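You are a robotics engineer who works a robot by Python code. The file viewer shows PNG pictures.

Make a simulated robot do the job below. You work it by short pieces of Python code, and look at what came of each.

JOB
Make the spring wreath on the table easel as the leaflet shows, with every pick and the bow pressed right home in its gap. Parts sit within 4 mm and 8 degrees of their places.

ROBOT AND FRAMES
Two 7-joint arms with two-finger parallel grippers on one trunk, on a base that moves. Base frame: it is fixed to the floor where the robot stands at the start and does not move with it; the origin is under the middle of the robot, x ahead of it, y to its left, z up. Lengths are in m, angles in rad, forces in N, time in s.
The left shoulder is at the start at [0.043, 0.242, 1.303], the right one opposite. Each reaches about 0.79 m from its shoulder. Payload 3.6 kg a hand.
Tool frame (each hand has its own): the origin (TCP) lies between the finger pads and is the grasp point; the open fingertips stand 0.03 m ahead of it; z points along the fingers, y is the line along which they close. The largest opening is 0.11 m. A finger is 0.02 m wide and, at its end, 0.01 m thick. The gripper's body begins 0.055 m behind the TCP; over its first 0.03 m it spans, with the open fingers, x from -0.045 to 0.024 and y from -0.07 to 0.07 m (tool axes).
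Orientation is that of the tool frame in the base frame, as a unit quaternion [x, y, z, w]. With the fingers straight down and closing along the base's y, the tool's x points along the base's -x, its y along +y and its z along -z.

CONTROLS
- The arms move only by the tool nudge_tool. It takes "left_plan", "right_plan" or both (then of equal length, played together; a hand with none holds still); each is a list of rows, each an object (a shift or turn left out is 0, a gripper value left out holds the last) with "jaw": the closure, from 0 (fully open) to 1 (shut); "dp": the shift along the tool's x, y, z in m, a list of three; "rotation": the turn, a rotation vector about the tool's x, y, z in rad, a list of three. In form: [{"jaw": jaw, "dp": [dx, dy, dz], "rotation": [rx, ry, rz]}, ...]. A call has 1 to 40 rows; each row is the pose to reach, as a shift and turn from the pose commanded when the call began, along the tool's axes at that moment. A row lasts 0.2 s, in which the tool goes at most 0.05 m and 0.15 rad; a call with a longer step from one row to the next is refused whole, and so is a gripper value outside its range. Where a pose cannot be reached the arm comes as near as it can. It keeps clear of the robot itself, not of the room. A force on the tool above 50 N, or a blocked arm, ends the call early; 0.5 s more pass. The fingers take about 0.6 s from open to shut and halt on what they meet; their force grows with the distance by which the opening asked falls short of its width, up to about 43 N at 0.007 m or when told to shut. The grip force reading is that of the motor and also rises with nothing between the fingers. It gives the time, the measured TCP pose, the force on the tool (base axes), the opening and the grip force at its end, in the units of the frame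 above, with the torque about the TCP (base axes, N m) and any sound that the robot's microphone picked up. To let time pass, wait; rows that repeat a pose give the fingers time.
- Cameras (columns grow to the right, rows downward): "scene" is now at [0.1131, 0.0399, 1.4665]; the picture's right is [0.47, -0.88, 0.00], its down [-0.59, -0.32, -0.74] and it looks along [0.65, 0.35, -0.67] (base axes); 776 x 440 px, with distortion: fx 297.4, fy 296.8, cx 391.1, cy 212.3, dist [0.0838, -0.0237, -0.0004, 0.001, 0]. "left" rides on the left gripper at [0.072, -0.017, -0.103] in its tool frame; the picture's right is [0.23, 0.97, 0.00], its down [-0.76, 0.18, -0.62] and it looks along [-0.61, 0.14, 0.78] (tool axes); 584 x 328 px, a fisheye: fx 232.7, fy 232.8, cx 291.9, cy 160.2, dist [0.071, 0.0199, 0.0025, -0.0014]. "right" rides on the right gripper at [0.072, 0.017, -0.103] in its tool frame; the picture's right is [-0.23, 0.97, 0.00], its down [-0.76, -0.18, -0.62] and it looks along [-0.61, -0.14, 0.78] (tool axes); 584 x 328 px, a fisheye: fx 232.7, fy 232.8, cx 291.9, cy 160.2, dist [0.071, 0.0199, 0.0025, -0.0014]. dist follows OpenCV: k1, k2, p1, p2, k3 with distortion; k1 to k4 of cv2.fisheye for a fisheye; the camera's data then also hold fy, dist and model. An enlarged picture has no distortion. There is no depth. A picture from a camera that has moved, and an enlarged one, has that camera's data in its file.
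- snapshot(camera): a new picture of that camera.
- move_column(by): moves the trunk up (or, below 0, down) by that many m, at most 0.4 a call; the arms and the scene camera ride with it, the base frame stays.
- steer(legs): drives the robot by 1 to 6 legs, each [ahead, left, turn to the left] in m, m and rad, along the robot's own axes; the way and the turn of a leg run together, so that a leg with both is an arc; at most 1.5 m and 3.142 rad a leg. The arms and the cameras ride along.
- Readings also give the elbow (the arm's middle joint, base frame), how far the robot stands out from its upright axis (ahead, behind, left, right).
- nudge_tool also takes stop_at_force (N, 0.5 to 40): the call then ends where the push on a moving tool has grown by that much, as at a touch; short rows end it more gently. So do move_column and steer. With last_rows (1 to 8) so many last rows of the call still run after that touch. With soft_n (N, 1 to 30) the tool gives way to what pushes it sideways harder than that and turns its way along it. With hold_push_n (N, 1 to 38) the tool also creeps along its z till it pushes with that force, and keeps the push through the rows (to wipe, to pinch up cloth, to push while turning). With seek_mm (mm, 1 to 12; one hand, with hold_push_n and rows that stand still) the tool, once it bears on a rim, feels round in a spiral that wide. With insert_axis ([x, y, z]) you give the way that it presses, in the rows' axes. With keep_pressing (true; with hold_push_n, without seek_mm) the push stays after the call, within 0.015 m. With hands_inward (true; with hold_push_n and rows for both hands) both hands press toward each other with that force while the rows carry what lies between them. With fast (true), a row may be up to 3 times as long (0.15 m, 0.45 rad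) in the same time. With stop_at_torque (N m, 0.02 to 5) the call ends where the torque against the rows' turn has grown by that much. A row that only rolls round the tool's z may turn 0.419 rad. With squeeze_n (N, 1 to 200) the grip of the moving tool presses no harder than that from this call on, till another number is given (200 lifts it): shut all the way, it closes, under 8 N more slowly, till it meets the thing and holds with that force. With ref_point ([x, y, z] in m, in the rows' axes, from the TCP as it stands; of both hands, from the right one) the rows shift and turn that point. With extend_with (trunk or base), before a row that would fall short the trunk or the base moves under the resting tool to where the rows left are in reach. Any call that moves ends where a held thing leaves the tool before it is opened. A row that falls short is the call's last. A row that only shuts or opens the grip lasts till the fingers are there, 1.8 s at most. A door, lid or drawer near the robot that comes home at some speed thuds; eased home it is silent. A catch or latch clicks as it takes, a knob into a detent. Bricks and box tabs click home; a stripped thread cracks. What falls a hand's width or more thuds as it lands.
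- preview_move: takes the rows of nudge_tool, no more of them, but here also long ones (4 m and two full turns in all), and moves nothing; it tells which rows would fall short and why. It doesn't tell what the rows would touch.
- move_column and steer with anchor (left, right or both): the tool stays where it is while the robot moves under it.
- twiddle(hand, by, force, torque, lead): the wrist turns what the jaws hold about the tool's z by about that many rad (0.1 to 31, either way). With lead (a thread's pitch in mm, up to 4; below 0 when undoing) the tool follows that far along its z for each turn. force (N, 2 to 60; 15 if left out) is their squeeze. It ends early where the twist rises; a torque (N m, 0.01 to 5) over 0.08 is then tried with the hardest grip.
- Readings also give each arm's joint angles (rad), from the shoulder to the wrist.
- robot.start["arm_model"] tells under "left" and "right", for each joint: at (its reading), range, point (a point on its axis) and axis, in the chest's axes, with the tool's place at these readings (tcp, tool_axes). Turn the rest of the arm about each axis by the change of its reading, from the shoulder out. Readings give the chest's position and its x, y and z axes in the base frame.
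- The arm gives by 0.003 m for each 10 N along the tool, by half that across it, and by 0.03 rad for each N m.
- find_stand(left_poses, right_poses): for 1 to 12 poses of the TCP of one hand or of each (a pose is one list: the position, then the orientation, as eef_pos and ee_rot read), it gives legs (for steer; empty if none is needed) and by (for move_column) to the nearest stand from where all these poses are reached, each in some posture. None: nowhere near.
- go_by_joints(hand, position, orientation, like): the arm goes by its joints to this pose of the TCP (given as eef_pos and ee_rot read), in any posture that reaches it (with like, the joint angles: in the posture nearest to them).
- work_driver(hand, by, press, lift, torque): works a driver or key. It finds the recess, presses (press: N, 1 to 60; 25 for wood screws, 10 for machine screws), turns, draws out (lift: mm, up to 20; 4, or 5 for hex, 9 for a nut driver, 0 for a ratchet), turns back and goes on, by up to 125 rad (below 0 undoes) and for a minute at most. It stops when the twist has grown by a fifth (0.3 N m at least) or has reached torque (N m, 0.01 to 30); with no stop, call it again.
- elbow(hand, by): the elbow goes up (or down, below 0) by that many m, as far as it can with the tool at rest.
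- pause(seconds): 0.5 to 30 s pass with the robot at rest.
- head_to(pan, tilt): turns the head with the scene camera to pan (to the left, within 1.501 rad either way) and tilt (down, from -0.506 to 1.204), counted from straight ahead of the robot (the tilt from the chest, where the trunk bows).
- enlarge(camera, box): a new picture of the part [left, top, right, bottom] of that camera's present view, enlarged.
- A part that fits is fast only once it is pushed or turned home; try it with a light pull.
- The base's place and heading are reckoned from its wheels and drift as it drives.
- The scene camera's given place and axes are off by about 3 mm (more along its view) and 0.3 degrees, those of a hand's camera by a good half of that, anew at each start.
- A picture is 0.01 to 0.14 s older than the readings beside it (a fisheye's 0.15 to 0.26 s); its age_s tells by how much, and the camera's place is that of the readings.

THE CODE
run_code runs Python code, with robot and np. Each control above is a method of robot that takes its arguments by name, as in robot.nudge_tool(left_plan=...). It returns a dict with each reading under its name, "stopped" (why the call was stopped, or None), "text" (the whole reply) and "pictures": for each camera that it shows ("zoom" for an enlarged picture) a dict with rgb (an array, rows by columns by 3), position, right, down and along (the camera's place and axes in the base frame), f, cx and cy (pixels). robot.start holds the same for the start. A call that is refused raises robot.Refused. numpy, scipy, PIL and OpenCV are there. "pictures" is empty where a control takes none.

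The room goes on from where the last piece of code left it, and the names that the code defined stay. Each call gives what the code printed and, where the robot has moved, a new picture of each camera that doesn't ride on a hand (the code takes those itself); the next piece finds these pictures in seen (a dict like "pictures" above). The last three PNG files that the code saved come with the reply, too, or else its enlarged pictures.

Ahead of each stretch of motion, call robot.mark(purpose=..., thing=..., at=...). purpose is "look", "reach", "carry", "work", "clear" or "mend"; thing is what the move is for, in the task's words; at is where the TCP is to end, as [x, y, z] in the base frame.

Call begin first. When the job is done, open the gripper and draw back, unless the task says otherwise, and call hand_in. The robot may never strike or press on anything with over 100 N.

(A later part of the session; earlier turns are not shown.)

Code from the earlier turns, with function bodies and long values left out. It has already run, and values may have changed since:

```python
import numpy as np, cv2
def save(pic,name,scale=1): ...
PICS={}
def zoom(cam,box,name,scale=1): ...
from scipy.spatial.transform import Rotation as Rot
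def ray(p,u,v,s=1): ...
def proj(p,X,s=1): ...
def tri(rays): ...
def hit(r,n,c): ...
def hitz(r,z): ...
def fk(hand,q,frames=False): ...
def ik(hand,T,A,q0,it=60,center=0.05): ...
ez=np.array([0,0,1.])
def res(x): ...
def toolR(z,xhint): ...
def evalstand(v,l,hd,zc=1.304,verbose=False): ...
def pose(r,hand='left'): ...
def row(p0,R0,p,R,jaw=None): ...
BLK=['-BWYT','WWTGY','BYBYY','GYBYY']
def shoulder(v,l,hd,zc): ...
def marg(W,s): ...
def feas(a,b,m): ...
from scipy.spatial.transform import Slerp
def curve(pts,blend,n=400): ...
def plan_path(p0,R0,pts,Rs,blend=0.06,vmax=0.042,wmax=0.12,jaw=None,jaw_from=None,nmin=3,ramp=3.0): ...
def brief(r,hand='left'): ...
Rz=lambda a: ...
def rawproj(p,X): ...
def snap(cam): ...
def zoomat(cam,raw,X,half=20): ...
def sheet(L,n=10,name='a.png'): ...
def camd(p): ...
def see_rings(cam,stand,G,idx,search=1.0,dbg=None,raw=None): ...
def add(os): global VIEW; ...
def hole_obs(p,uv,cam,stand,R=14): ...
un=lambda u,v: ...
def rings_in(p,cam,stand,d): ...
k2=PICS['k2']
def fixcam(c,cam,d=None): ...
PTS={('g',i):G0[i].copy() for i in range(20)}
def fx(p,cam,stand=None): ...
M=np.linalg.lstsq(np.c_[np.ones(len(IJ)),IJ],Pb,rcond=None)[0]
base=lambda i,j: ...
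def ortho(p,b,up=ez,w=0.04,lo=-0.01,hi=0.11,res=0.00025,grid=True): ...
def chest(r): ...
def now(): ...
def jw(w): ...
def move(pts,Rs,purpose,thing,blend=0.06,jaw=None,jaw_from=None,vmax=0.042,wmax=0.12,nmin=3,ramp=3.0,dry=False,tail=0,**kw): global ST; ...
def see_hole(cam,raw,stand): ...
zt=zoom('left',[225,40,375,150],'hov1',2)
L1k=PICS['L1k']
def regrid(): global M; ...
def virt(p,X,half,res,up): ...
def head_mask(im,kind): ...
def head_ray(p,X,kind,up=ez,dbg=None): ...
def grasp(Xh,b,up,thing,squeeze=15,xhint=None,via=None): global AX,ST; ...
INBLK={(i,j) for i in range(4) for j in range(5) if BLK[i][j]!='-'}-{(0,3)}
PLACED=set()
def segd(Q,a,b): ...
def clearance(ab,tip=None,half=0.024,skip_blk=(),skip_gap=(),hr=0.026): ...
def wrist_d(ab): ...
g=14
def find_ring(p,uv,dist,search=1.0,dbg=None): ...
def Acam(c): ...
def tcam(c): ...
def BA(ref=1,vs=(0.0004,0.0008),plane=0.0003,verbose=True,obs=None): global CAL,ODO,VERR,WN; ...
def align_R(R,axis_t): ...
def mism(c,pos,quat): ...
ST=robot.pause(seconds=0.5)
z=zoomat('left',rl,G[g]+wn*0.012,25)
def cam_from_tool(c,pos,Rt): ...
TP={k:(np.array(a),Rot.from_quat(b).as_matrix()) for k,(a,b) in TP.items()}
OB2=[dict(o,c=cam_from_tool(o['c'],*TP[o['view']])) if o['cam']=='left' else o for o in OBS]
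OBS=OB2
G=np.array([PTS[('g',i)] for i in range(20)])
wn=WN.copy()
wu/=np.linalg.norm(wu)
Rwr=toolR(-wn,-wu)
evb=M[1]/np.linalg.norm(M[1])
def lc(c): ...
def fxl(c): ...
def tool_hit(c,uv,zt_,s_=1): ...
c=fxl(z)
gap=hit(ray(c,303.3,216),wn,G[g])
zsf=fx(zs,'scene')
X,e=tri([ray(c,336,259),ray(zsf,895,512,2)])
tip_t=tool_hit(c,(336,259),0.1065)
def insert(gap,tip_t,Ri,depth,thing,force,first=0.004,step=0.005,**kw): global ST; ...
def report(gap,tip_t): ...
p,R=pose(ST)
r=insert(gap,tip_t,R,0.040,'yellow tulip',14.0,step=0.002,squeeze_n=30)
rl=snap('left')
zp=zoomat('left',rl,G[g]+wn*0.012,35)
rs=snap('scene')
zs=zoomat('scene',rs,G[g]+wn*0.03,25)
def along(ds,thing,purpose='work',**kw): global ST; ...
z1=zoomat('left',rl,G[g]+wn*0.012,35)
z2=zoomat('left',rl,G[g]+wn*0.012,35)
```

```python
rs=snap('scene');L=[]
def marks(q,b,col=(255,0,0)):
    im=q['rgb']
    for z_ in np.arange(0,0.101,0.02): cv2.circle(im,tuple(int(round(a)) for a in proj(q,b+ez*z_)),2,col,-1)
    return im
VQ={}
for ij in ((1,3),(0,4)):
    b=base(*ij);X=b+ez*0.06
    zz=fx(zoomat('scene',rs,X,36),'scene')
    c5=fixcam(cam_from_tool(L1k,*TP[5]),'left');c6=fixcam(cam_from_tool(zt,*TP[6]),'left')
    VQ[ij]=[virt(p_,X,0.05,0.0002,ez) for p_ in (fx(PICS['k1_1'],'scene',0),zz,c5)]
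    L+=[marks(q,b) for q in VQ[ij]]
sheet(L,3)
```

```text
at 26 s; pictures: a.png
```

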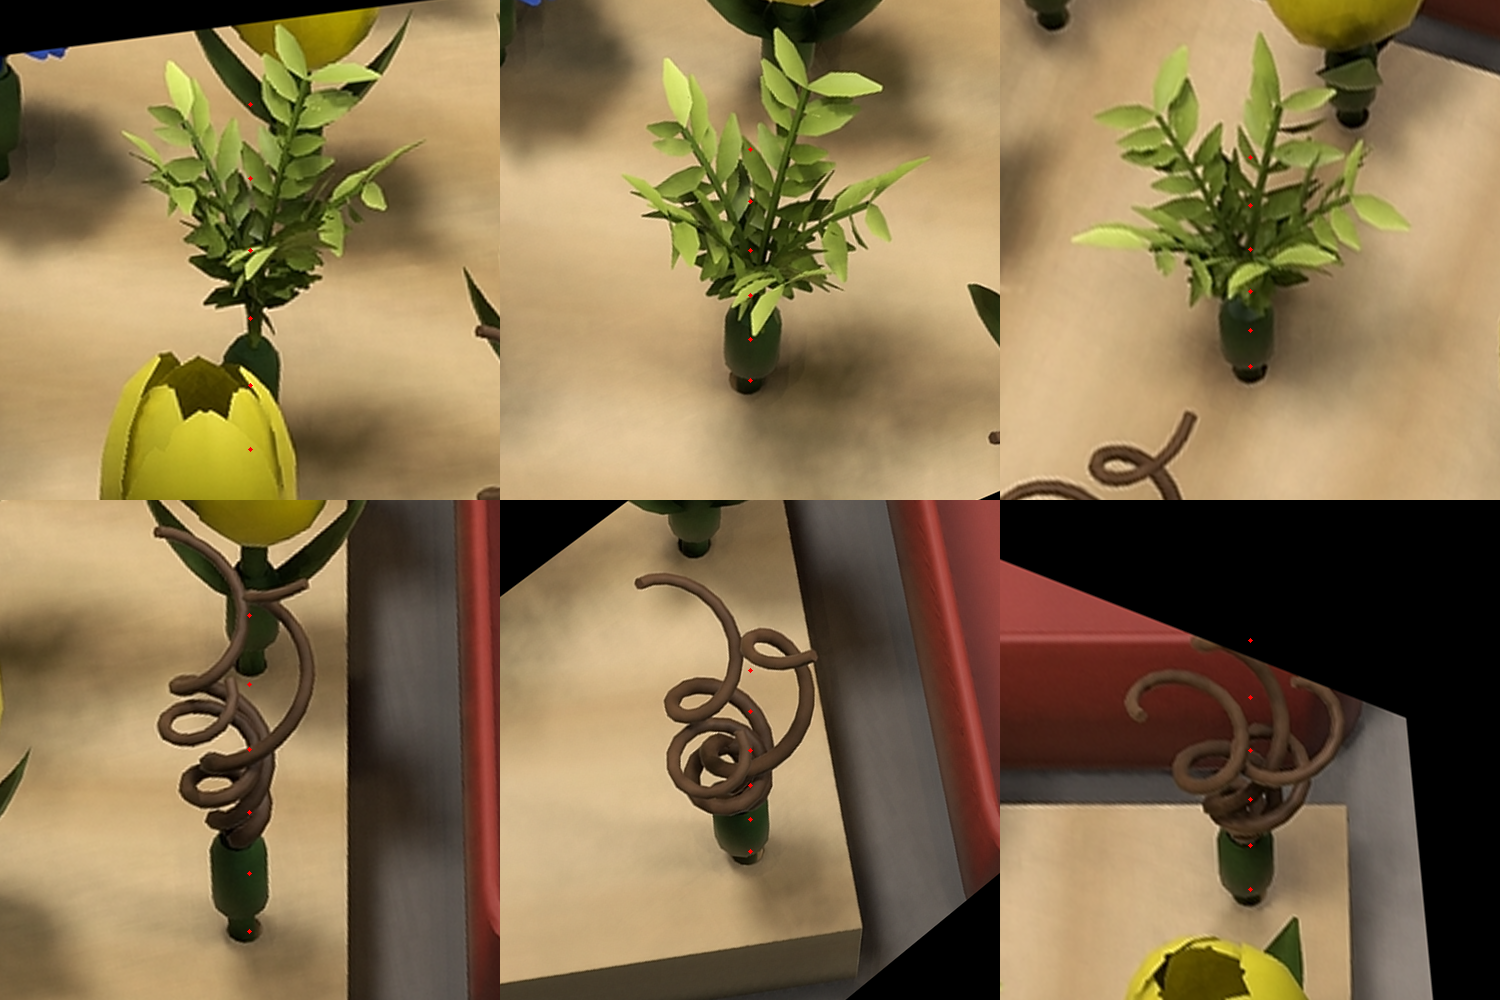

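```python
A_,B_,C_=VQ[(1,3)];b=base(1,3);elb=np.cross(ez,evb);Fb=np.stack([evb,elb,ez],1)
for nm,a,bb,c in [('LB',(185,122),(182,122),(150,235)),('RB',(305,85),(307,88),(160,118)),('R',(365,180),(370,203),(279,107)),('F',(262,250),(268,290),(352,198)),('LF',(165,170),(172,207),(270,262)),
                  ('LB tip',(171,61),(168,58),(73,241)),('RB tip',(283,26),(278,28),(187,46)),('RB tip2',(381,74),(381,89),(95,118)),('R tip',(425,141),(428,157),(259,33)),('F tip',(247,277),(255,335),(410,228)),('LF tip',(122,131),(124,175),(229,290))]:
    X,e=tri([ray(A_,*a),ray(B_,*bb),ray(C_,*c)]);d=Fb.T@(X-b)*1e3;print(nm,d.round(1),(e*1e3).round(1),'r',np.hypot(*d[:2]).round(1),'az',np.degrees(np.arctan2(d[1],d[0])).round())
A_,B_,C_=VQ[(0,4)];b=base(0,4)
for nm,a,bb,c in [('end1',(158,33),(141,83),(141,216)),('end2',(306,84),(313,157),(195,143)),('end3',(232,180),(245,255),(297,183)),('collar',(240,372),(241,330),(248,365))]:
    X,e=tri([ray(A_,*a),ray(B_,*bb),ray(C_,*c)]);d=Fb.T@(X-b)*1e3;print(nm,d.round(1),(e*1e3).round(1))
# the tulip's leaf tips
b=base(1,4);X=b+ez*0.05;Q=[virt(p_,X,0.05,0.0002,ez) for p_ in (fx(PICS['k1_1'],'scene',0),fx(zoomat('scene',rs,X,36),'scene'),c5)];sheet([marks(q,b) for q in Q],3)
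```

```text
LB [14.8 14.5 81. ] [1.4 0.9 1.3] r 20.7 az 44.0
RB [21.9 -8.4 86.5] [0.6 0.8 0.3] r 23.5 az -21.0
R [  2.4 -22.7  79.8] [0.4 0.6 0.5] r 22.9 az -84.0
F [-19.3  -6.1  81.3] [1.3 0.5 1.7] r 20.2 az -162.0
LF [-9.2 14.4 89.8] [0.9 0.9 0.2] r 17.1 az 123.0
LB tip [28.6 19.9 82.5] [0.1 0.4 0.3] r 34.9 az 35.0
RB tip [ 14.6  -5.8 114.7] [5.3 4.  4. ] r 15.7 az -22.0
RB tip2 [ 40.6 -19.7  65.6] [5.8 4.3 5.1] r 45.1 az -26.0
R tip [ 10.6 -33.6  84.9] [0.4 0.3 0.2] r 35.2 az -72.0
F tip [-31.   -4.2  84.3] [0.3 0.4 0.1] r 31.3 az -172.0
LF tip [-4.9 23.9 94. ] [0.3 0.5 0.2] r 24.4 az 102.0
end1 [ 19.9  17.8 101.8] [0.4 0.4 0.1]
end2 [ 10.1 -10.4  90. ] [5.4 5.5 3.8]
end3 [-10.2   3.1  90.3] [1.6 2.6 1.2]
collar [ 0.2  2.4 17.7] [1.5 1.4 0.9]
at 26 s; pictures: a.png
```

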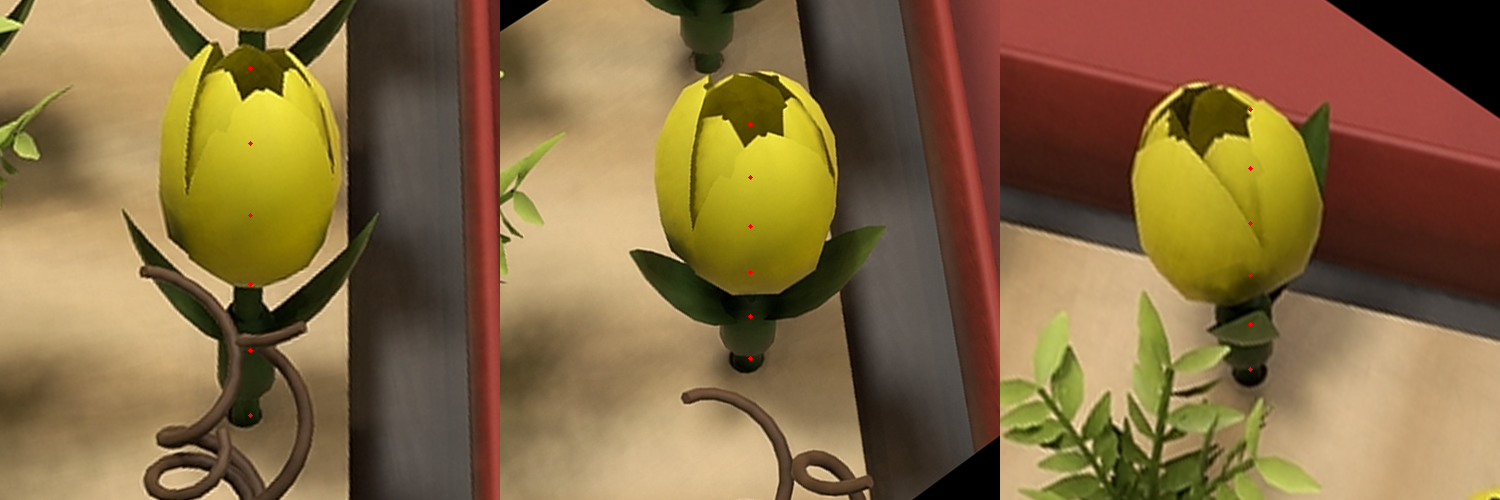

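```python
def release(thing,w,back=0.075):
    global ST
    p0,R0=pose(ST);j=jw(w)
    rows=[row(p0,R0,p0,R0,j)]+[row(p0,R0,p0+wn*back*f_,R0,j) for f_ in (0.12,0.4,0.78,1.0)]
    robot.mark(purpose='clear',thing=thing,at=(p0+wn*back).tolist());ST=robot.nudge_tool(left_plan=rows);brief(ST)
    if 'heard' in ST: print('HEARD',ST['heard'])
release('yellow tulip',0.048);PLACED.add(14)
rl=snap('left');zp=zoomat('left',rl,G[14]+wn*0.04,45);rs=snap('scene');zs=zoomat('scene',rs,G[14]+wn*0.045,36)
def axis_view(c,g_,half=0.055):
    q=virt(c,G[g_]+wn*0.04,half,0.0002,wn if abs((G[g_]-c['position'])@wn)/np.linalg.norm(G[g_]-c['position'])<0.9999 else wu)
    for h in np.arange(0,0.101,0.01): cv2.circle(q['rgb'],tuple(int(round(a)) for a in proj(q,G[g_]+wn*h)),2,(255,0,0),-1)
    return q['rgb']
sheet([axis_view(fxl(zp),14),axis_view(fx(zs,'scene'),14)],2)
rr=[head_ray(c,G[14]+wn*0.06,'Y',wn) for c in (fxl(zp),fx(zs,'scene'))];X,e=tri([a for a,b in rr]);print(Rwr.T@(X-G[14])*1e3,e*1e3)
```

```text
t 28.9 stop None pos [0.4721, 0.8469, 1.0794] F [-0.7, 0.1, -0.6] T [0.03, 0.01, -0.01] w 0.0478 g 0.1 q [2.044, 1.957, -1.876, 1.126, 2.101, -1.506, -0.236]
[ -2.827   -0.0687 -62.2149] [0.5479 0.5479]
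at 29 s; pictures: scene, a.png
```

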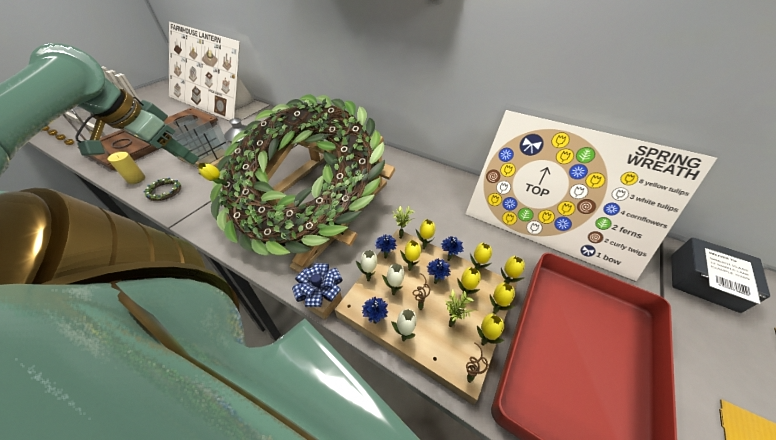

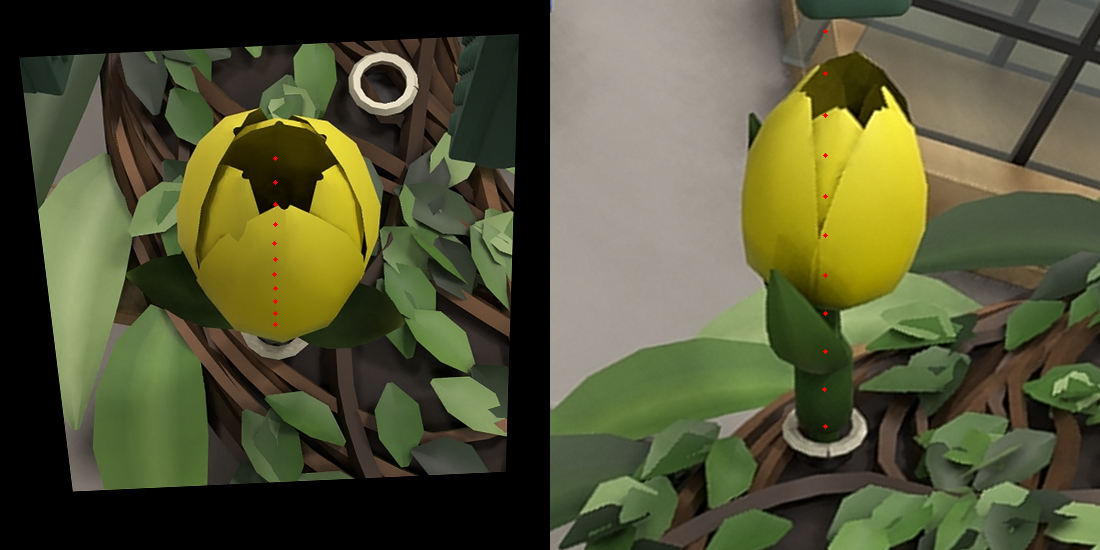

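```python
c5=fixcam(cam_from_tool(L1k,*TP[5]),'left');HEAD={};HZ={'Y':0.069,'W':0.069,'B':0.056}
dbg=[]
for (i,j) in sorted(INBLK):
    k=BLK[i][j]
    if k not in HZ: continue
    X=base(i,j)+ez*HZ[k];cs=[fx(zoomat('scene',rs,X,30),'scene')]+([c5] if (i,j) not in((3,3),(3,4)) else [])
    rr=[head_ray(c,X,k,ez,dbg) for c in cs]
    if len(rr)>1: Xh,e=tri([a for a,b in rr])
    else: Xh,e=hitz(rr[0][0],X[2]),np.zeros(1)
    HEAD[(i,j)]=Xh;print((i,j),k,(Fb.T@(Xh-base(i,j))*1e3).round(1),(e*1e3).round(1),(rr[0][1]*1e3).round(0))
sheet([cv2.resize(d,(200,200),interpolation=cv2.INTER_AREA) for d in dbg],8)
def yawR(R,deg): return R@Rot.from_euler('z',deg,degrees=True).as_matrix()
def route(end,Rend,lead,tail,tip,half,need=0.015,skip_blk=(),skip_gap=(),hr=0.026):
    """shortest rounded path: out along the tool, over one bend, in along the tool"""
    p0,R0=pose(ST);best=None;sl=Slerp([0,1],Rot.from_matrix([R0,Rend]))
    for ld in ([lead,lead+0.03] if lead else [0,0.04]):
      for tl in (tail,tail+0.035,tail+0.07,tail+0.10):
        a=p0-R0[:,2]*ld;b=end-Rend[:,2]*tl
        for dx in (0,0.04,0.08,0.12):
          for dz in (0,0.03,0.06,0.1):
            m=(a+b)/2+evb*dx+ez*dz
            pts=([a] if ld else [])+[m,b,end];Rs=([R0] if ld else [])+[sl(0.5).as_matrix(),Rend,Rend];bl=([0.06] if ld else [])+[0.3,min(0.08,tl-tail+0.03)]
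            C,_=curve([p0]+pts,bl,50);L=np.linalg.norm(np.diff(C,axis=0),axis=1).sum()
            if best is None or L<best[0]+1: (best:=best);CAND.append((L,pts,Rs,bl))
    CAND.sort(key=lambda c:c[0]);out=None
    for L,pts,Rs,bl in CAND:
        rows,ab=plan_path(p0,R0,pts,Rs,bl);wd=wrist_d(ab[1:-2])
        if wd[0]<min(0.275,wrist_d(ab[-1:])[0]-0.005,wrist_d([(p0-R0[:,2]*lead,R0)])[0]-0.005) or wd[1]>max(0.575,wrist_d(ab[-1:])[0],wrist_d(ab[:1])[0]): continue
        free=[x for x in ab if np.linalg.norm(np.cross(x[0]-p0,R0[:,2]))>0.003 and np.linalg.norm(np.cross(x[0]-end,Rend[:,2]))>0.003]
        i0=[k for k,x in enumerate(ab) if x is free[0]][0];seg=ab[max(0,i0-1):i0+len(free)+1]
        cl=clearance(seg,tip,half,skip_blk,skip_gap,hr)
        if cl[0][1]<need*1e3: continue
        if 'every row is in reach' in robot.preview_move(left_plan=rows)['text']: out=(pts,Rs,bl);print('route',round(L,2),'m',len(rows),'rows',cl,wd);break
    CAND.clear();return out
CAND=[]
ij=(1,4);Xh=HEAD[ij]
def stem_axis(Xh,ij):
    k=BLK[ij[0]][ij[1]];a=Xh-(evb*0.0028 if k in 'YW' else 0)-(base(*ij)-ez*0.014);return a/np.linalg.norm(a)
AX=stem_axis(Xh,ij);Rg=yawR(toolR(-AX,-evb),105);hov=Xh+AX*0.075
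rt=route(hov,Rg,0,0.04,None,0.025)
if rt: r=move(rt[0],rt[1],'reach','yellow tulip',blend=rt[2],jaw=jw(0.050));rl=snap('left');save(rl,'b.png',2)
```

```text
(0, 1) B [ 1.7 -0.7 52.9] [0.3 0.3] [51. 47.]
(0, 2) W [ 5.7 -0.5 70.1] [0.2 0.2] [37. 45.]
(1, 0) W [-2.1  2.8 82.5] [5.9 5.9] [74. 80.]
(1, 1) W [ 5.2 -0.6 70.8] [0.3 0.3] [37. 48.]
(1, 4) Y [ 5.4 -0.2 68.6] [0.3 0.3] [36. 45.]
(2, 0) B [ 0.5 -0.7 54. ] [0.5 0.5] [51. 44.]
(2, 1) Y [ 4.  -0.7 69. ] [0.6 0.6] [36. 47.]
(2, 2) B [ 0.8 -0.4 53.5] [0.5 0.5] [53. 46.]
(2, 3) Y [ 4.5 -0.2 68.7] [0.4 0.4] [36. 46.]
(2, 4) Y [ 4.1  0.3 69.3] [0.3 0.3] [36. 45.]
(3, 1) Y [ 3.4 -0.7 69. ] [0.4 0.4] [36. 49.]
(3, 2) B [ 0.5 -0.3 53.9] [0.4 0.4] [54. 44.]
(3, 3) Y [ 4.1 -0.3 69. ] [0.] [35. 47.]
(3, 4) Y [ 4.1  0.1 69. ] [0.] [35. 46.]
route 0.76 m 21 rows [(14, 15), ((1, 4), 23), ((2, 4), 27), ((0, 4), 37)] (np.float64(0.287), np.float64(0.507))
t 33.6 stop None pos [0.6455, 0.133, 0.9992] F [0.5, 0.5, -0.1] T [-0.03, 0.02, -0.02] w 0.0503 g 0.0 q [1.665, 0.37, -1.958, 1.82, 1.939, -1.421, 0.195]
   off mm [-0.9 -0.3 -0.6] mrad [ 1.8  0.4 -3.7] 21 rows
at 34 s; pictures: scene, a.png, b.png
```

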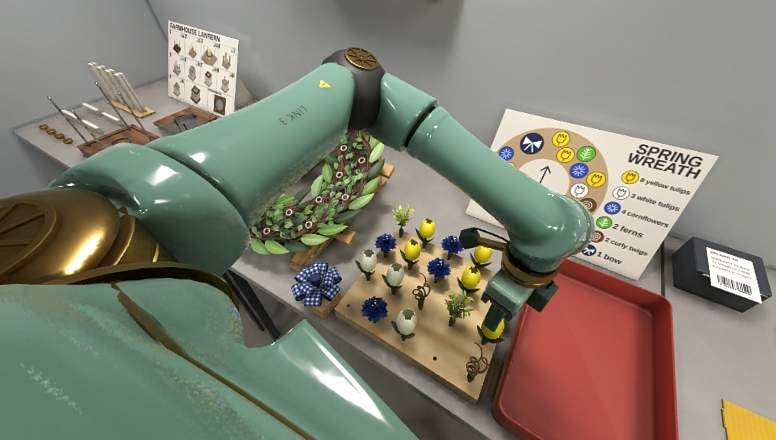

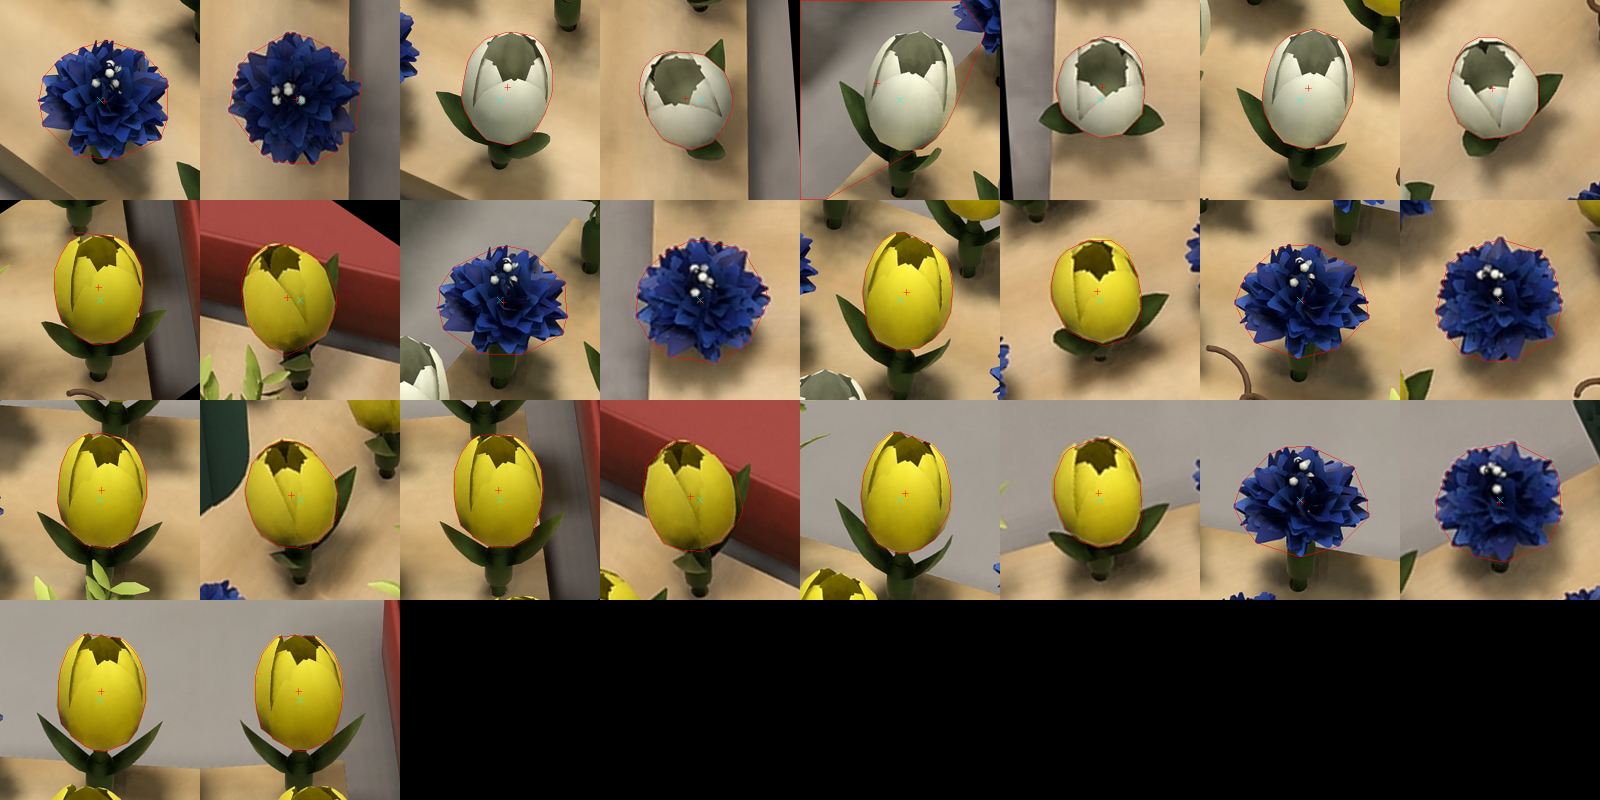

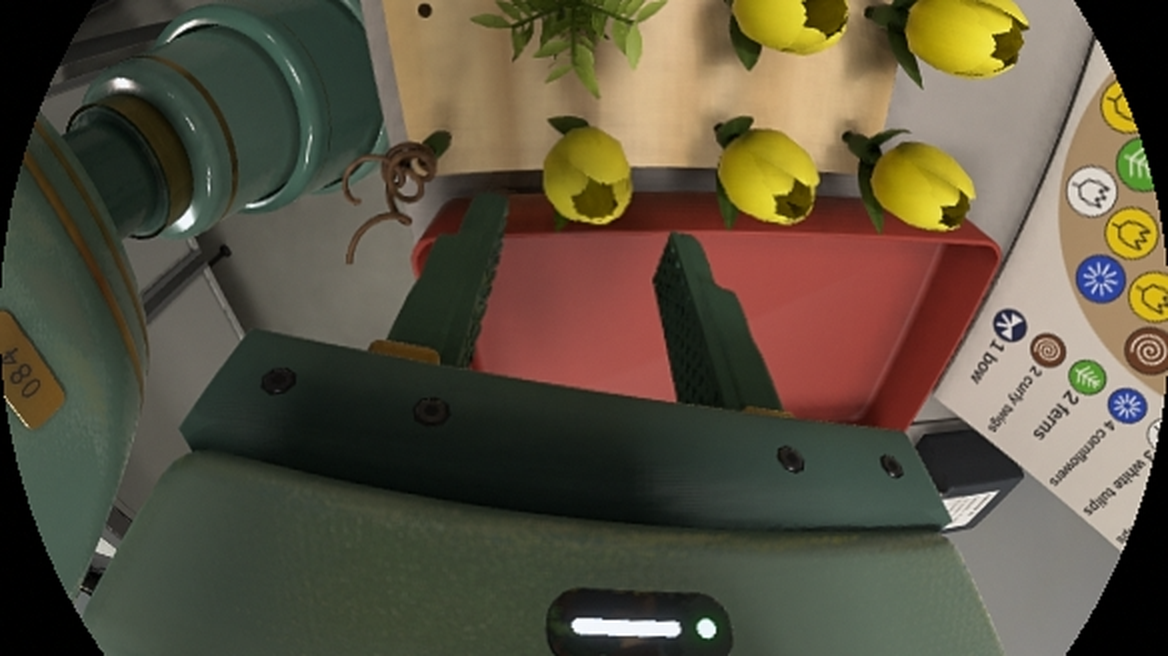

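```python
def grasp(pg,Rg,thing,squeeze=25):
    global ST
    p0,R0=pose(ST)
    rows,_=plan_path(p0,R0,[pg-Rg[:,2]*0.04,pg],[Rg,Rg],blend=0.02,vmax=0.03,ramp=2)
    rows.append(dict(rows[-1]));rows.append(dict(rows[-1],jaw=1.0))
    pv=robot.preview_move(left_plan=rows)['text']
    if 'every row is in reach' not in pv: print(pv);return
    robot.mark(purpose='reach',thing=thing,at=pg.tolist())
    ST=robot.nudge_tool(left_plan=rows,squeeze_n=squeeze);brief(ST);p,R=pose(ST);print('   off in tool mm',(Rg.T@(p-pg)*1e3).round(1),ST.get('heard',''))
    return ST
def refine_head(ij,dbg=None):
    k=BLK[ij[0]][ij[1]];rl=snap('left');X=HEAD[ij];c=fxl(zoomat('left',rl,X,55));r_,sz=head_ray(c,X,k,ez,dbg);Xn=hitz(r_,X[2]);print('head refined by',(Fb.T@(Xn-X)*1e3).round(1),(sz*1e3).round());return Xn
dbg=[];Xh=refine_head(ij,dbg)
if np.linalg.norm(Xh-HEAD[ij])<0.004:
    grasp(Xh+AX*0.010,Rg,'yellow tulip');INBLK.discard(ij)
    zg=zoom('left',[225,40,375,190],'g1',1)
```

```text
head refined by [0.6 4.2 0. ] [36. 39.]
at 34 s; pictures: 236_zoom.png
```

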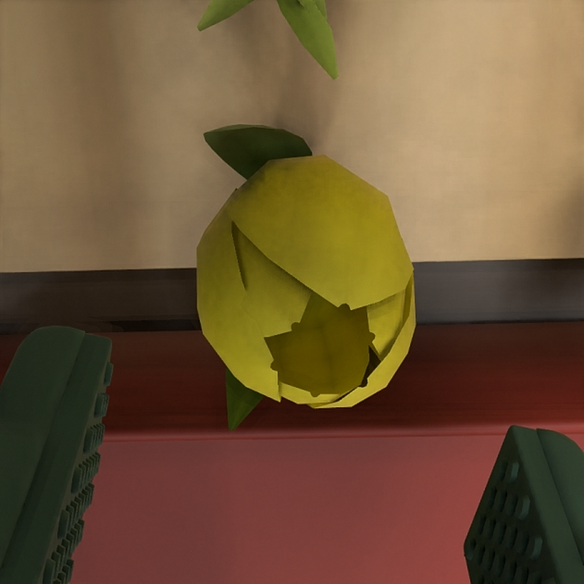

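```python
def head_obs(c_raw,c_fix,ij,cam,stand):
    k=BLK[ij[0]][ij[1]];r_,sz=head_ray(c_fix,HEAD[ij],k,ez)
    if not 0.033<sz[0]<0.039: return []
    PTS.setdefault(('head',ij),HEAD[ij].copy());return [(('head',ij),cam,stand,camd(c_raw),proj(c_fix,r_[0]+r_[1]),None,0.0006)]
def hole_at(cam,raw,ij,stand=1):
    key=('hole',0) if ij==(0,0) else ('holes',ij);X=PTS.get(key,base(*ij));z=zoomat(cam,raw,X,25)
    if z is None: return []
    zr=lc(z) if cam=='left' else z;uv=proj(fixcam(zr,cam),X);R_=int(z['f']*0.008/((X-z['position'])@z['along']))
    if min(uv[0],uv[1],z['rgb'].shape[1]-uv[0],z['rgb'].shape[0]-uv[1])<R_+2: R_=int(min(uv[0],uv[1],z['rgb'].shape[1]-uv[0],z['rgb'].shape[0]-uv[1]))-2
    if R_<8: return []
    ob=hole_obs(zr,uv,cam,stand,R_);ob=hole_obs(zr,ob[4],cam,stand,R_) if min(ob[4][0],ob[4][1],z['rgb'].shape[1]-ob[4][0],z['rgb'].shape[0]-ob[4][1])>R_+2 else ob
    im=np.ascontiguousarray(z['rgb'].astype(np.uint8));cv2.circle(im,tuple(int(round(a)) for a in ob[4]),2,(255,0,0),-1)
    u,v=[int(a) for a in uv];dbg.append(cv2.resize(im[max(0,v-2*R_):v+2*R_,max(0,u-2*R_):u+2*R_],(150,150)));PTS.setdefault(key,X.copy());return [(key,)+ob[1:]]
def add_to(view,os):
    for o in os: OBS.append(dict(key=o[0],cam=o[1],stand=o[2],c=o[3],uv=np.array(o[4],float),view=view,sig=o[6] if len(o)>6 else 0.0003))
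dbg=[];rl=snap('left');rs=snap('scene');cur=[];YS=[(1,4),(2,4),(3,4),(2,3),(3,3)]
for q in YS[:3]:
    z=zoomat('left',rl,HEAD[q],55);cur+=head_obs(lc(z),fxl(z),q,'left',1);print(q,(Fb.T@(hitz(head_ray(fxl(z),HEAD[q],'Y')[0],HEAD[q][2])-HEAD[q])*1e3).round(1))
hh=hole_at('left',rl,(0,3));print('hole',(Fb.T@(hitz(ray(fixcam(hh[0][3],'left'),*hh[0][4]),M[0,2])-base(0,3))*1e3).round(1));add(cur+hh)
add(hole_at('scene',rs,(0,3))+hole_at('scene',rs,(0,0))+list(see_rings('scene',1,G,[7,8,9,10,11],0.5,None,rs).values()));sheet(dbg,3)
for q in YS+[(2,1),(3,1)]:
    add_to(4,head_obs(k2,fx(k2,'scene'),q,'scene',1));add_to(1,head_obs(PICS['k1'],fx(PICS['k1'],'scene',0),q,'scene',0) if q in((3,4),(3,3),(3,1)) else [])
    if q not in((3,3),(3,4)): add_to(5,head_obs(cam_from_tool(L1k,*TP[5]),c5,q,'left',1))
s=BA(vs=(0.0005,0.001));print(PTS[('hole',0)],PTS[('holes',(0,3))],PTS[('head',(1,4))]-HEAD[(1,4)]);print({k:(v*1e3).round(1) for k,v in VERR.items()})
```

```text
(1, 4) [0.6 4.2 0. ]
(2, 4) [-0.3  4.8  0. ]
(3, 4) [-1.9  4.7  0. ]
hole [2.1 4.2 0. ]
code29:29: RuntimeWarning: invalid value encountered in sqrt
  cov=np.linalg.inv(s.jac.T@s.jac);sd=split(np.sqrt(np.diag(cov)))
rms mm 0.33 max 3.62
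scene [ 0.4  2.8 -5.7  5.5 -0.7 -1.2] [1.  1.2 1.1 1.6 1.6 1.3]
left [-0.   0.8  2.5 -1.1 -1.7  1.8] [0.3 0.7 1.  1.5 1.1 1.1]
odo [[ 0.9 -0.8  2.3]] tilt 24.02 az 0.1663 fing [-0.6 -0.5 -0.6]
view mm/mrad [0.22 0.23 0.29 0.39 0.38 0.4 ] pt sd [nan nan nan]
[0.5211 0.39   0.856 ] [0.5551 0.1896 0.8545] [ 0.0006  0.0016 -0.0004]
{1: array([ 0.3,  0.1, -0.4, -0.4,  0.5, -0.3]), 2: array([ 0.4,  0.3,  0. , -0.6,  0.4,  0.2]), 3: array([-0. ,  0. ,  0. , -0.1, -0.1, -0. ]), 4: array([-0.1,  0.1,  0.3,  0.2, -0.2,  0.4]), 5: array([ 0.3, -0.3,  0.2,  0.2,  0.1, -0.4]), 6: array([0.3, 0.1, 0.1, 0.3, 0.3, 0.6]), 8: array([-0.1, -0. , -0.1,  0. , -0.1, -0.1]), 9: array([-0.3, -0.2, -0.6,  0.6, -0.9, -0.2]), 10: array([ 0. ,  0.2,  0.2, -0.3, -0.1,  0.9]), 11: array([ 0.3,  0.6,  0.3, -0.6,  0.5, -0.5]), 12: array([-0.1, -0.1,  0.2,  0.4, -0.1, -0.1])}
at 34 s; pictures: a.png
```

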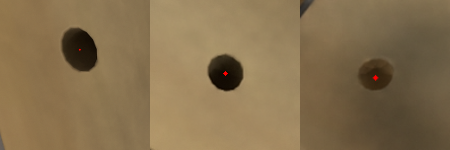

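```python
for o in OBS:
    if o['key'][0] in('hole','holes'):
        c=fx(o['c'],o['cam'],o['stand']);print(o['view'],o['cam'],o['key'],(Fb.T@(hitz(ray(c,*o['uv']),0.856)-base(*(o['key'][1] or (0,0))))*1e3).round(1))
mism(rl,ST['left_eef_pos'],ST['left_ee_rot'])
r_=s.fun[:2*len(OBS)].reshape(2,-1)*np.array([o['sig'] for o in OBS]);e=np.linalg.norm(r_,axis=0)
print([(OBS[i]['view'],OBS[i]['key'],round(e[i]*1e3,1)) for i in np.argsort(-e)[:8]])
p,R=pose(ST);z=zoomat('scene',rs,p+R[:,2]*0.03,36);c=fx(z,'scene');im=np.ascontiguousarray(cv2.resize(z['rgb'].astype(np.uint8),None,fx=2,fy=2,interpolation=cv2.INTER_CUBIC))
w=ST['left_gripper_width']
for sg in(-1,1):
    for x in(-.0095,.0095):
        for y in(0.0013,0.0105): cv2.circle(im,tuple(int(round(a)) for a in proj(c,p+R@[x,sg*(w/2+y),0.0295],2)),2,(255,0,0),-1)
for q in((0,3),(0,4),(1,3)): cv2.circle(im,tuple(int(round(a)) for a in proj(c,base(*q),2)),2,(0,255,255),-1)
sheet([im],1)
```

```text
1 scene ('hole', 0) [ 1.7  1.8 -0.2]
2 left ('hole', 0) [ 0.5 -0.  -0.2]
4 scene ('hole', 0) [ 0.3 -0.2 -0.2]
5 left ('hole', 0) [ 1.4  0.4 -0.2]
6 left ('hole', 0) [ 1.1 -0.1 -0.2]
8 scene ('hole', 0) [ 1.3  0.9 -0.2]
11 left ('holes', (0, 3)) [ 2.3  3.1 -0.2]
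12 scene ('holes', (0, 3)) [ 1.3  1.3 -0.2]
12 scene ('hole', 0) [ 0.7  0.5 -0.2]
[-0.5  1.1 -0.2] [ 1.3 -0.1 -2. ]
[(1, ('head', (3, 4)), np.float64(4.0)), (11, ('head', (3, 4)), np.float64(2.2)), (4, ('head', (3, 4)), np.float64(2.0)), (4, ('head', (2, 4)), np.float64(0.9)), (11, ('head', (2, 4)), np.float64(0.9)), (11, ('head', (1, 4)), np.float64(0.8)), (4, ('hole', 0), np.float64(0.8)), (1, ('head', (3, 1)), np.float64(0.5))]
at 34 s; pictures: a.png
```

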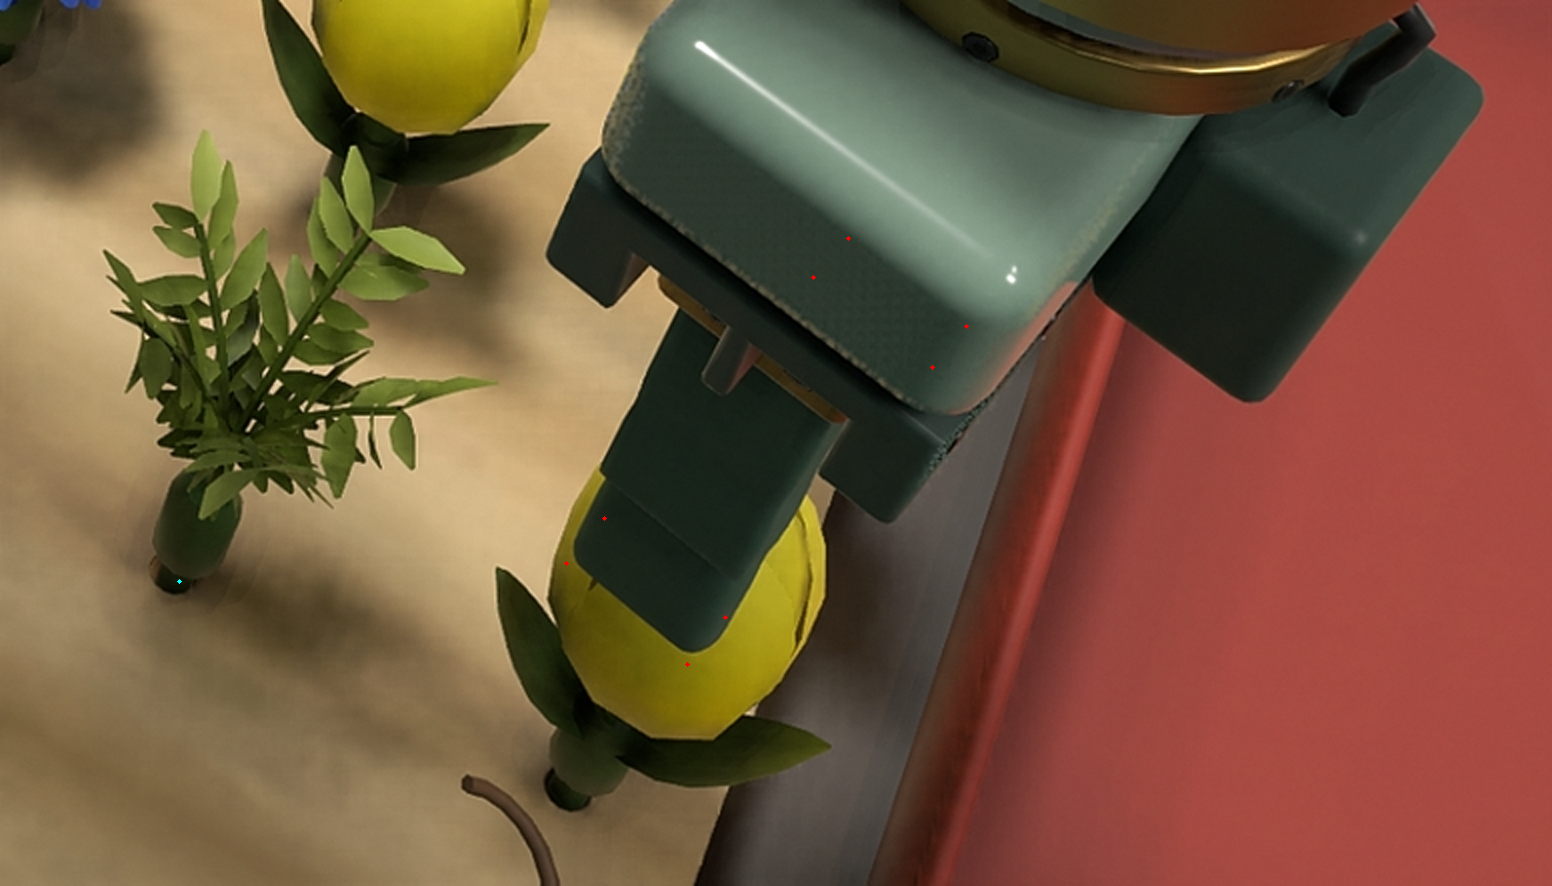

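```python
from collections import Counter
def refit(**kw):
    global G,wn,wu,Rwr,evb,elb,Fb,OBS
    cnt=Counter(o['key'] for o in OBS);s=BA(vs=(0.0007,0.0012),obs=[o for o in OBS if cnt[o['key']]>1],**kw)
    G=np.array([PTS[('g',i)] for i in range(20)]);wn=WN.copy();wu=ez-wn*wn[2];wu/=np.linalg.norm(wu);Rwr=toolR(-wn,-wu);return s
OBS=[o for o in OBS if not(o['view']==1 and o['key'][0]=='head')]
s=refit();old=M.copy();regrid();print(PTS[('holes',(0,3))]-base(0,3))
for q in HEAD:
    HEAD[q]=HEAD[q]+(base(*q)-(old[0]+old[1]*q[0]+old[2]*q[1]))
HEAD[(1,0)]=base(1,0)+evb*0.005+ez*0.069
Xh=refine_head(ij)
grasp(Xh+AX*0.010,Rg,'yellow tulip');INBLK.discard(ij)
zg=zoom('left',[225,40,375,190],'g1',1)
```

```text
rms mm 0.1 max 0.64
scene [ 1.3  2.4 -5.2  4.3 -2.4 -0.5] [1.1 1.3 1.3 1.7 1.7 1.4]
left [-0.1  1.   2.5  0.4 -1.   2.1] [0.3 0.7 1.1 1.7 1.3 1.2]
odo [[ 0.6 -0.9  2.4]] tilt 23.93 az 0.1693 fing [-0.5 -0.4 -0.5]
view mm/mrad [0.28 0.4  0.34 0.41 0.32 0.45] pt sd [1.1 0.7 1.5]
[[ 0.5207  0.3902  0.8557]
 [ 0.0743  0.0122 -0.    ]
 [ 0.011  -0.0672 -0.    ]] [0.0753 0.0681] 0.16333366786217993
[ 0.0013  0.0009 -0.0014]
head refined by [0.3 2.  0. ] [36. 39.]
t 35.8 stop None pos [0.648, 0.134, 0.9345] F [-0.5, 0.1, -0.5] T [0.03, -0.02, 0.0] w 0.0378 g 19.1 q [1.517, 0.342, -1.991, 1.717, 1.787, -1.342, 0.155]
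   off in tool mm [-2.1  3.8 -0.3] 
g1 3.52 times; it has an f, cx and cy of its own (584, 584, 3) 818.7 258.3 472.7
at 36 s; pictures: scene, g1.png
```

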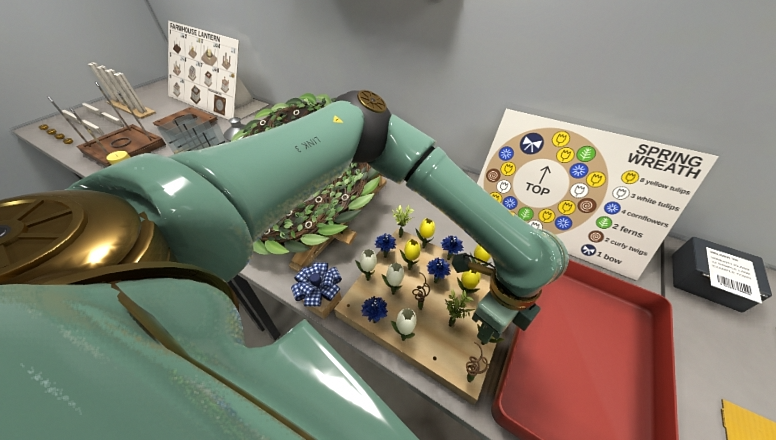

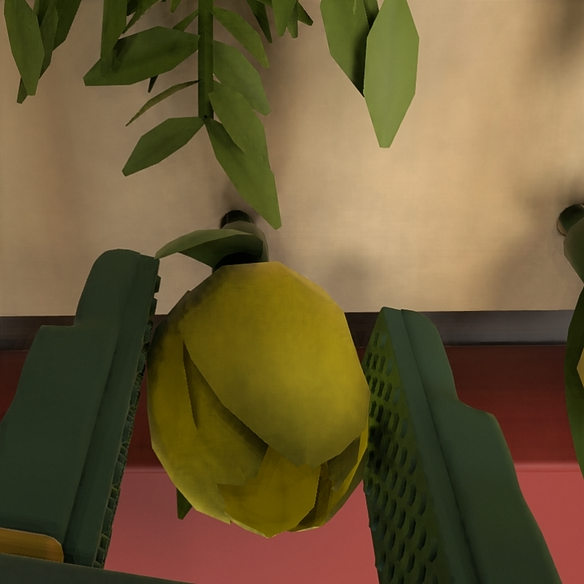

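```python
rl=snap('left');mism(rl,ST['left_eef_pos'],ST['left_ee_rot'])
for q in ((2,4),(3,4)):
    o=[o for o in OBS if o['view']==11 and o['key']==('head',q)][0];X0=hitz(ray(fixcam(o['c'],'left'),*o['uv']),HEAD[q][2])
    z=zoomat('left',rl,X0,55);X1=hitz(head_ray(fxl(z),X0,'Y')[0],X0[2]);X2=hitz(head_ray(fixcam(z,'left'),X0,'Y')[0],X0[2]);print(q,(Rg.T@(X1-X0)*1e3).round(1),(Rg.T@(X2-X0)*1e3).round(1))
p,R=pose(ST);c=fxl(zg);print('base',(Fb.T@(hitz(ray(c,236,226),M[0,2])-base(1,4))*1e3).round(1))
r_,sz=head_ray(c,p+R[:,2]*0.01,'Y');ot,dt=R.T@(r_[0]-p),R.T@r_[1];print('head in tool',((ot+dt*(0.01-ot[2])/dt[2])*1e3).round(1),sz)
print(ST['left_ee_rot'],(Rot.from_matrix(Rg.T@R).as_rotvec()*1e3).round(1),ST['chest position'])
pch,Rch=chest(ST);T,A=fk('left',ST['left_joint angles']);print('fk',((pch+Rch@T-p)*1e3).round(1))
```

```text
[-1.5 -0.9 -0. ] [ 3.7  0.4 -1.5]
(2, 4) [-4.5  5.5 -0.1] [-5.8  4.  -0.1]
(3, 4) [-4.   7.9 -0.2] [-5.   5.8 -0.1]
base [ 1.5 -1.5  0. ]
head in tool [-2.8  0.5 10. ] [0.0366 0.0444]
[0.74, 0.673, -0.011, -0.009] [-2.3  1.9 -3.5] [0.271, 0.0704, 1.3001]
fk [-1.4 -1.   0.6]
at 36 s; pictures: 258_zoom.png, 259_zoom.png
```

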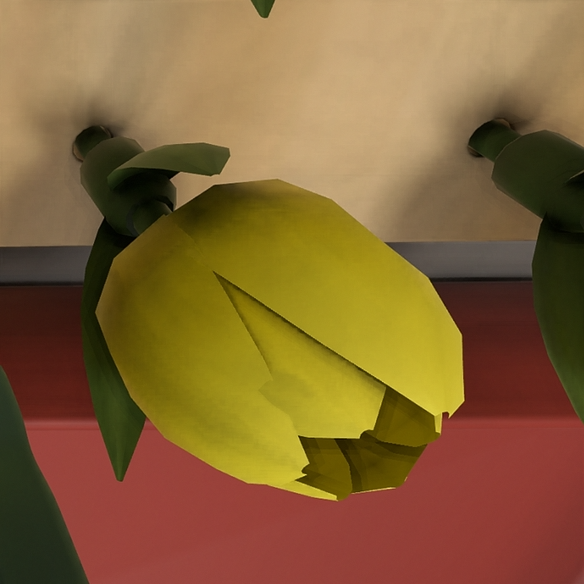

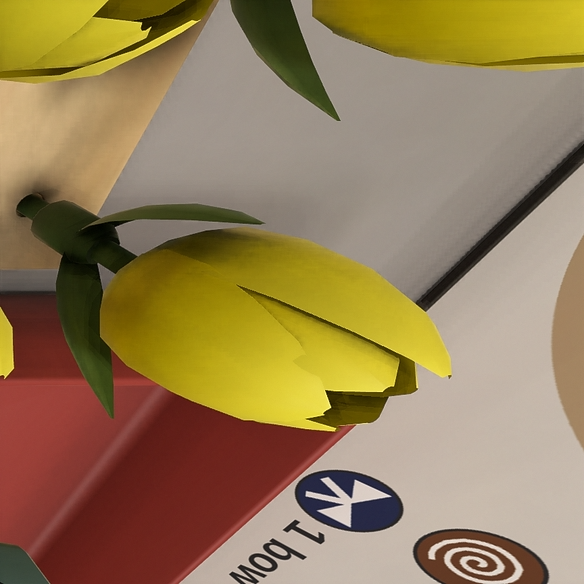

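```python
def carry(g,tip_t,ax_t,yaw,thing,half,h=0.013,lead=0.12,hr=0.026):
    global CUR
    Ri=align_R(yawR(Rwr,yaw),ax_t);end=G[g]+wn*h-Ri@tip_t
    rt=route(end,Ri,lead,0.045,tip_t[2],half,hr=hr)
    if rt is None: print('no route');return
    CUR=dict(g=g,tip=tip_t,ax=ax_t/np.linalg.norm(ax_t),thing=thing)
    return move(rt[0],rt[1],'carry',thing,blend=rt[2],ramp=3.5)
def stem_fit(q,T,ax,vis,rng=0.007):
    """shift in the view that lays a round-ended 6 mm stem on the picture; T: centre of the round end"""
    lab=cv2.GaussianBlur(cv2.cvtColor(q['rgb'],cv2.COLOR_RGB2LAB).astype(np.float32),(0,0),1.0);im=cv2.GaussianBlur(q['rgb'].astype(np.float32),(0,0),1.0)
    R_,G_,B_=im[...,0]+1,im[...,1]+1,im[...,2]+1;green=np.clip((G_/R_-1.12)/0.15,0,1)*np.clip((G_/B_-1.45)/0.35,0,1)*np.clip((125-G_)/25,0,1)
    c0=proj(q,T);d=proj(q,T-ax*vis)-c0;Lp=np.linalg.norm(d);d/=Lp;n=np.array([d[1],-d[0]]);rp=0.003*q['f']/((T-q['position'])@q['along'])
    a=np.radians(np.linspace(-90,90,19));N=np.vstack([np.outer(np.sin(a),n)-np.outer(np.cos(a),d),np.tile(n,(10,1)),np.tile(-n,(10,1))]);s_=np.linspace(0.1,1,10)*Lp
    Bc=np.vstack([np.zeros((19,2)),np.outer(s_,d),np.outer(s_,d)]);k=int(rng*rp/0.003);sc=np.zeros((2*k+1,2*k+1),np.float32)
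    def sh(A,pt): return cv2.getRectSubPix(A,(2*k+1,2*k+1),(float(pt[0]),float(pt[1])))
    for b,nn in zip(Bc,N):
        pi,po=c0+b+nn*rp*0.8,c0+b+nn*rp*1.2;gi=sh(green,pi)
        sc+=np.clip(np.linalg.norm(sh(lab,pi)-sh(lab,po),axis=2)/18,0,1)*(0.3+gi)+0.5*sh(green,c0+b+nn*rp*0.4)-0.3*sh(green,po)
    iy,ix=np.unravel_index(np.argmax(cv2.GaussianBlur(sc,(0,0),1)),sc.shape);c=c0+[ix-k,iy-k]
    return c,(Bc+N*rp+c),sc.max()/len(N)
def measure(show=True,manual={}):
    """tip against gap, from the hand and the scene camera, each referred to the eyelets it sees"""
    global MEAS
    g=CUR['g'];p,R=pose(ST);ax=R@CUR['ax'];T=p+R@CUR['tip']-ax*0.004;views=[];rays=[]
    for cam in('left','scene'):
        raw=snap(cam);F=fxl if cam=='left' else (lambda c:fx(c,'scene',STAND))
        if cam=='left' and STAND!=1: F=lambda c:fx(lc(c),'left',STAND)
        offs=[]
        near=[i for i in np.argsort(np.linalg.norm(G-G[g],axis=1)) if i not in PLACED][:6]
        for i in near:
            z=zoomat(cam,raw,G[i],25)
            if z is None: continue
            c=F(z);D=(G[i]-c['position'])@c['along'];f_=find_ring(c,proj(c,G[i]),D,0.6)
            if f_ is None: continue
            o_,d_=ray(c,*f_[0]);v=G[i]-o_;offs.append((i,v-d_*(v@d_),d_))
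        if offs:
            A=np.eye(3)*0.02;b=np.zeros(3)
            for i,v,d_ in offs: w_=(8 if i==g else 1);Mx=(np.eye(3)-np.outer(d_,d_))*w_;A+=Mx;b+=Mx@v
            sh_=np.linalg.solve(A,b)
        else: sh_=np.zeros(3)
        c=F(zoomat(cam,raw,T,36));c['position']=c['position']+sh_
        Tq=T+(sh_ if cam=='left' else 0)
        q=virt(c,Tq,0.03,0.0001 if cam=='left' else 0.000125,wn) if cam=='scene' else virt(c,Tq,0.024,0.0001,wn)
        cc,outl,score=stem_fit(q,Tq,ax,0.012 if cam=='left' else 0.026)
        if cam in manual: outl=outl-cc+manual[cam];cc=np.array(manual[cam],float)
        rays.append(ray(q,*cc));im=q['rgb'].copy()
        for u in outl: cv2.circle(im,(int(round(u[0])),int(round(u[1]))),1,(255,0,0),-1)
        cv2.drawMarker(im,tuple(int(round(a)) for a in proj(q,G[g])),(0,255,255),0,16);views.append(im)
        print(' ',cam,'rings',[o[0] for o in offs],'shift',(sh_*1e3).round(1),'fit',cc.round(),round(float(score),2))
    X,e=tri(rays);X=X+ax*0.004;Xh=hit(rays[0],wn,X-ax*0.004)+ax*0.004;X=0.3*X+0.7*Xh
    print('  tip from gap (wreath axes) mm',(Rwr.T@(X-G[g])*1e3).round(1),'miss',(e*1e3).round(1),'tip in tool',(R.T@(X-p)*1e3).round(1))
    MEAS=dict(tip=R.T@(X-p),miss=e.max(),rel=Rwr.T@(X-G[g]));
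    if show: sheet(views,2)
STAND=1
bt=tool_hit(c,(236,226),0.078);print(bt*1e3)
tip_t=np.array([-0.001,-0.0035,0.108]);ax_t=np.array([0.002,-0.008,1.0])
if carry(1,tip_t,ax_t,105,'yellow tulip',0.019): measure()
```

```text
[-1.5107 -5.1005 78.    ]
route 0.74 m 20 rows [((1, 3), 17), ('wreath', 19), ((2, 3), 19), ((2, 4), 28)] (np.float64(0.383), np.float64(0.522))
t 40.5 stop None pos [0.7441, 0.7082, 1.15] F [1.0, 0.3, -0.2] T [0.03, 0.0, -0.01] w 0.0373 g 24.8 q [1.829, 1.358, -1.761, 1.147, 2.019, -1.375, -1.484]
   off mm [-4.3  2.4 -3.8] mrad [-1.5 -2.8 -1.1] 21 rows
  left rings [np.int64(0)] shift [-0.7  0.8 -0.6] fit [252. 239.] 1.64
  scene rings [np.int64(1), np.int64(0), np.int64(2), np.int64(3), np.int64(19), np.int64(4)] shift [0.1 0.4 0.1] fit [220. 217.] 1.65
  tip from gap (wreath axes) mm [  6.6   4.9 -14.2] miss [0.1 0.1] tip in tool [  0.5  -5.8 104.9]
at 40 s; pictures: scene, a.png
```

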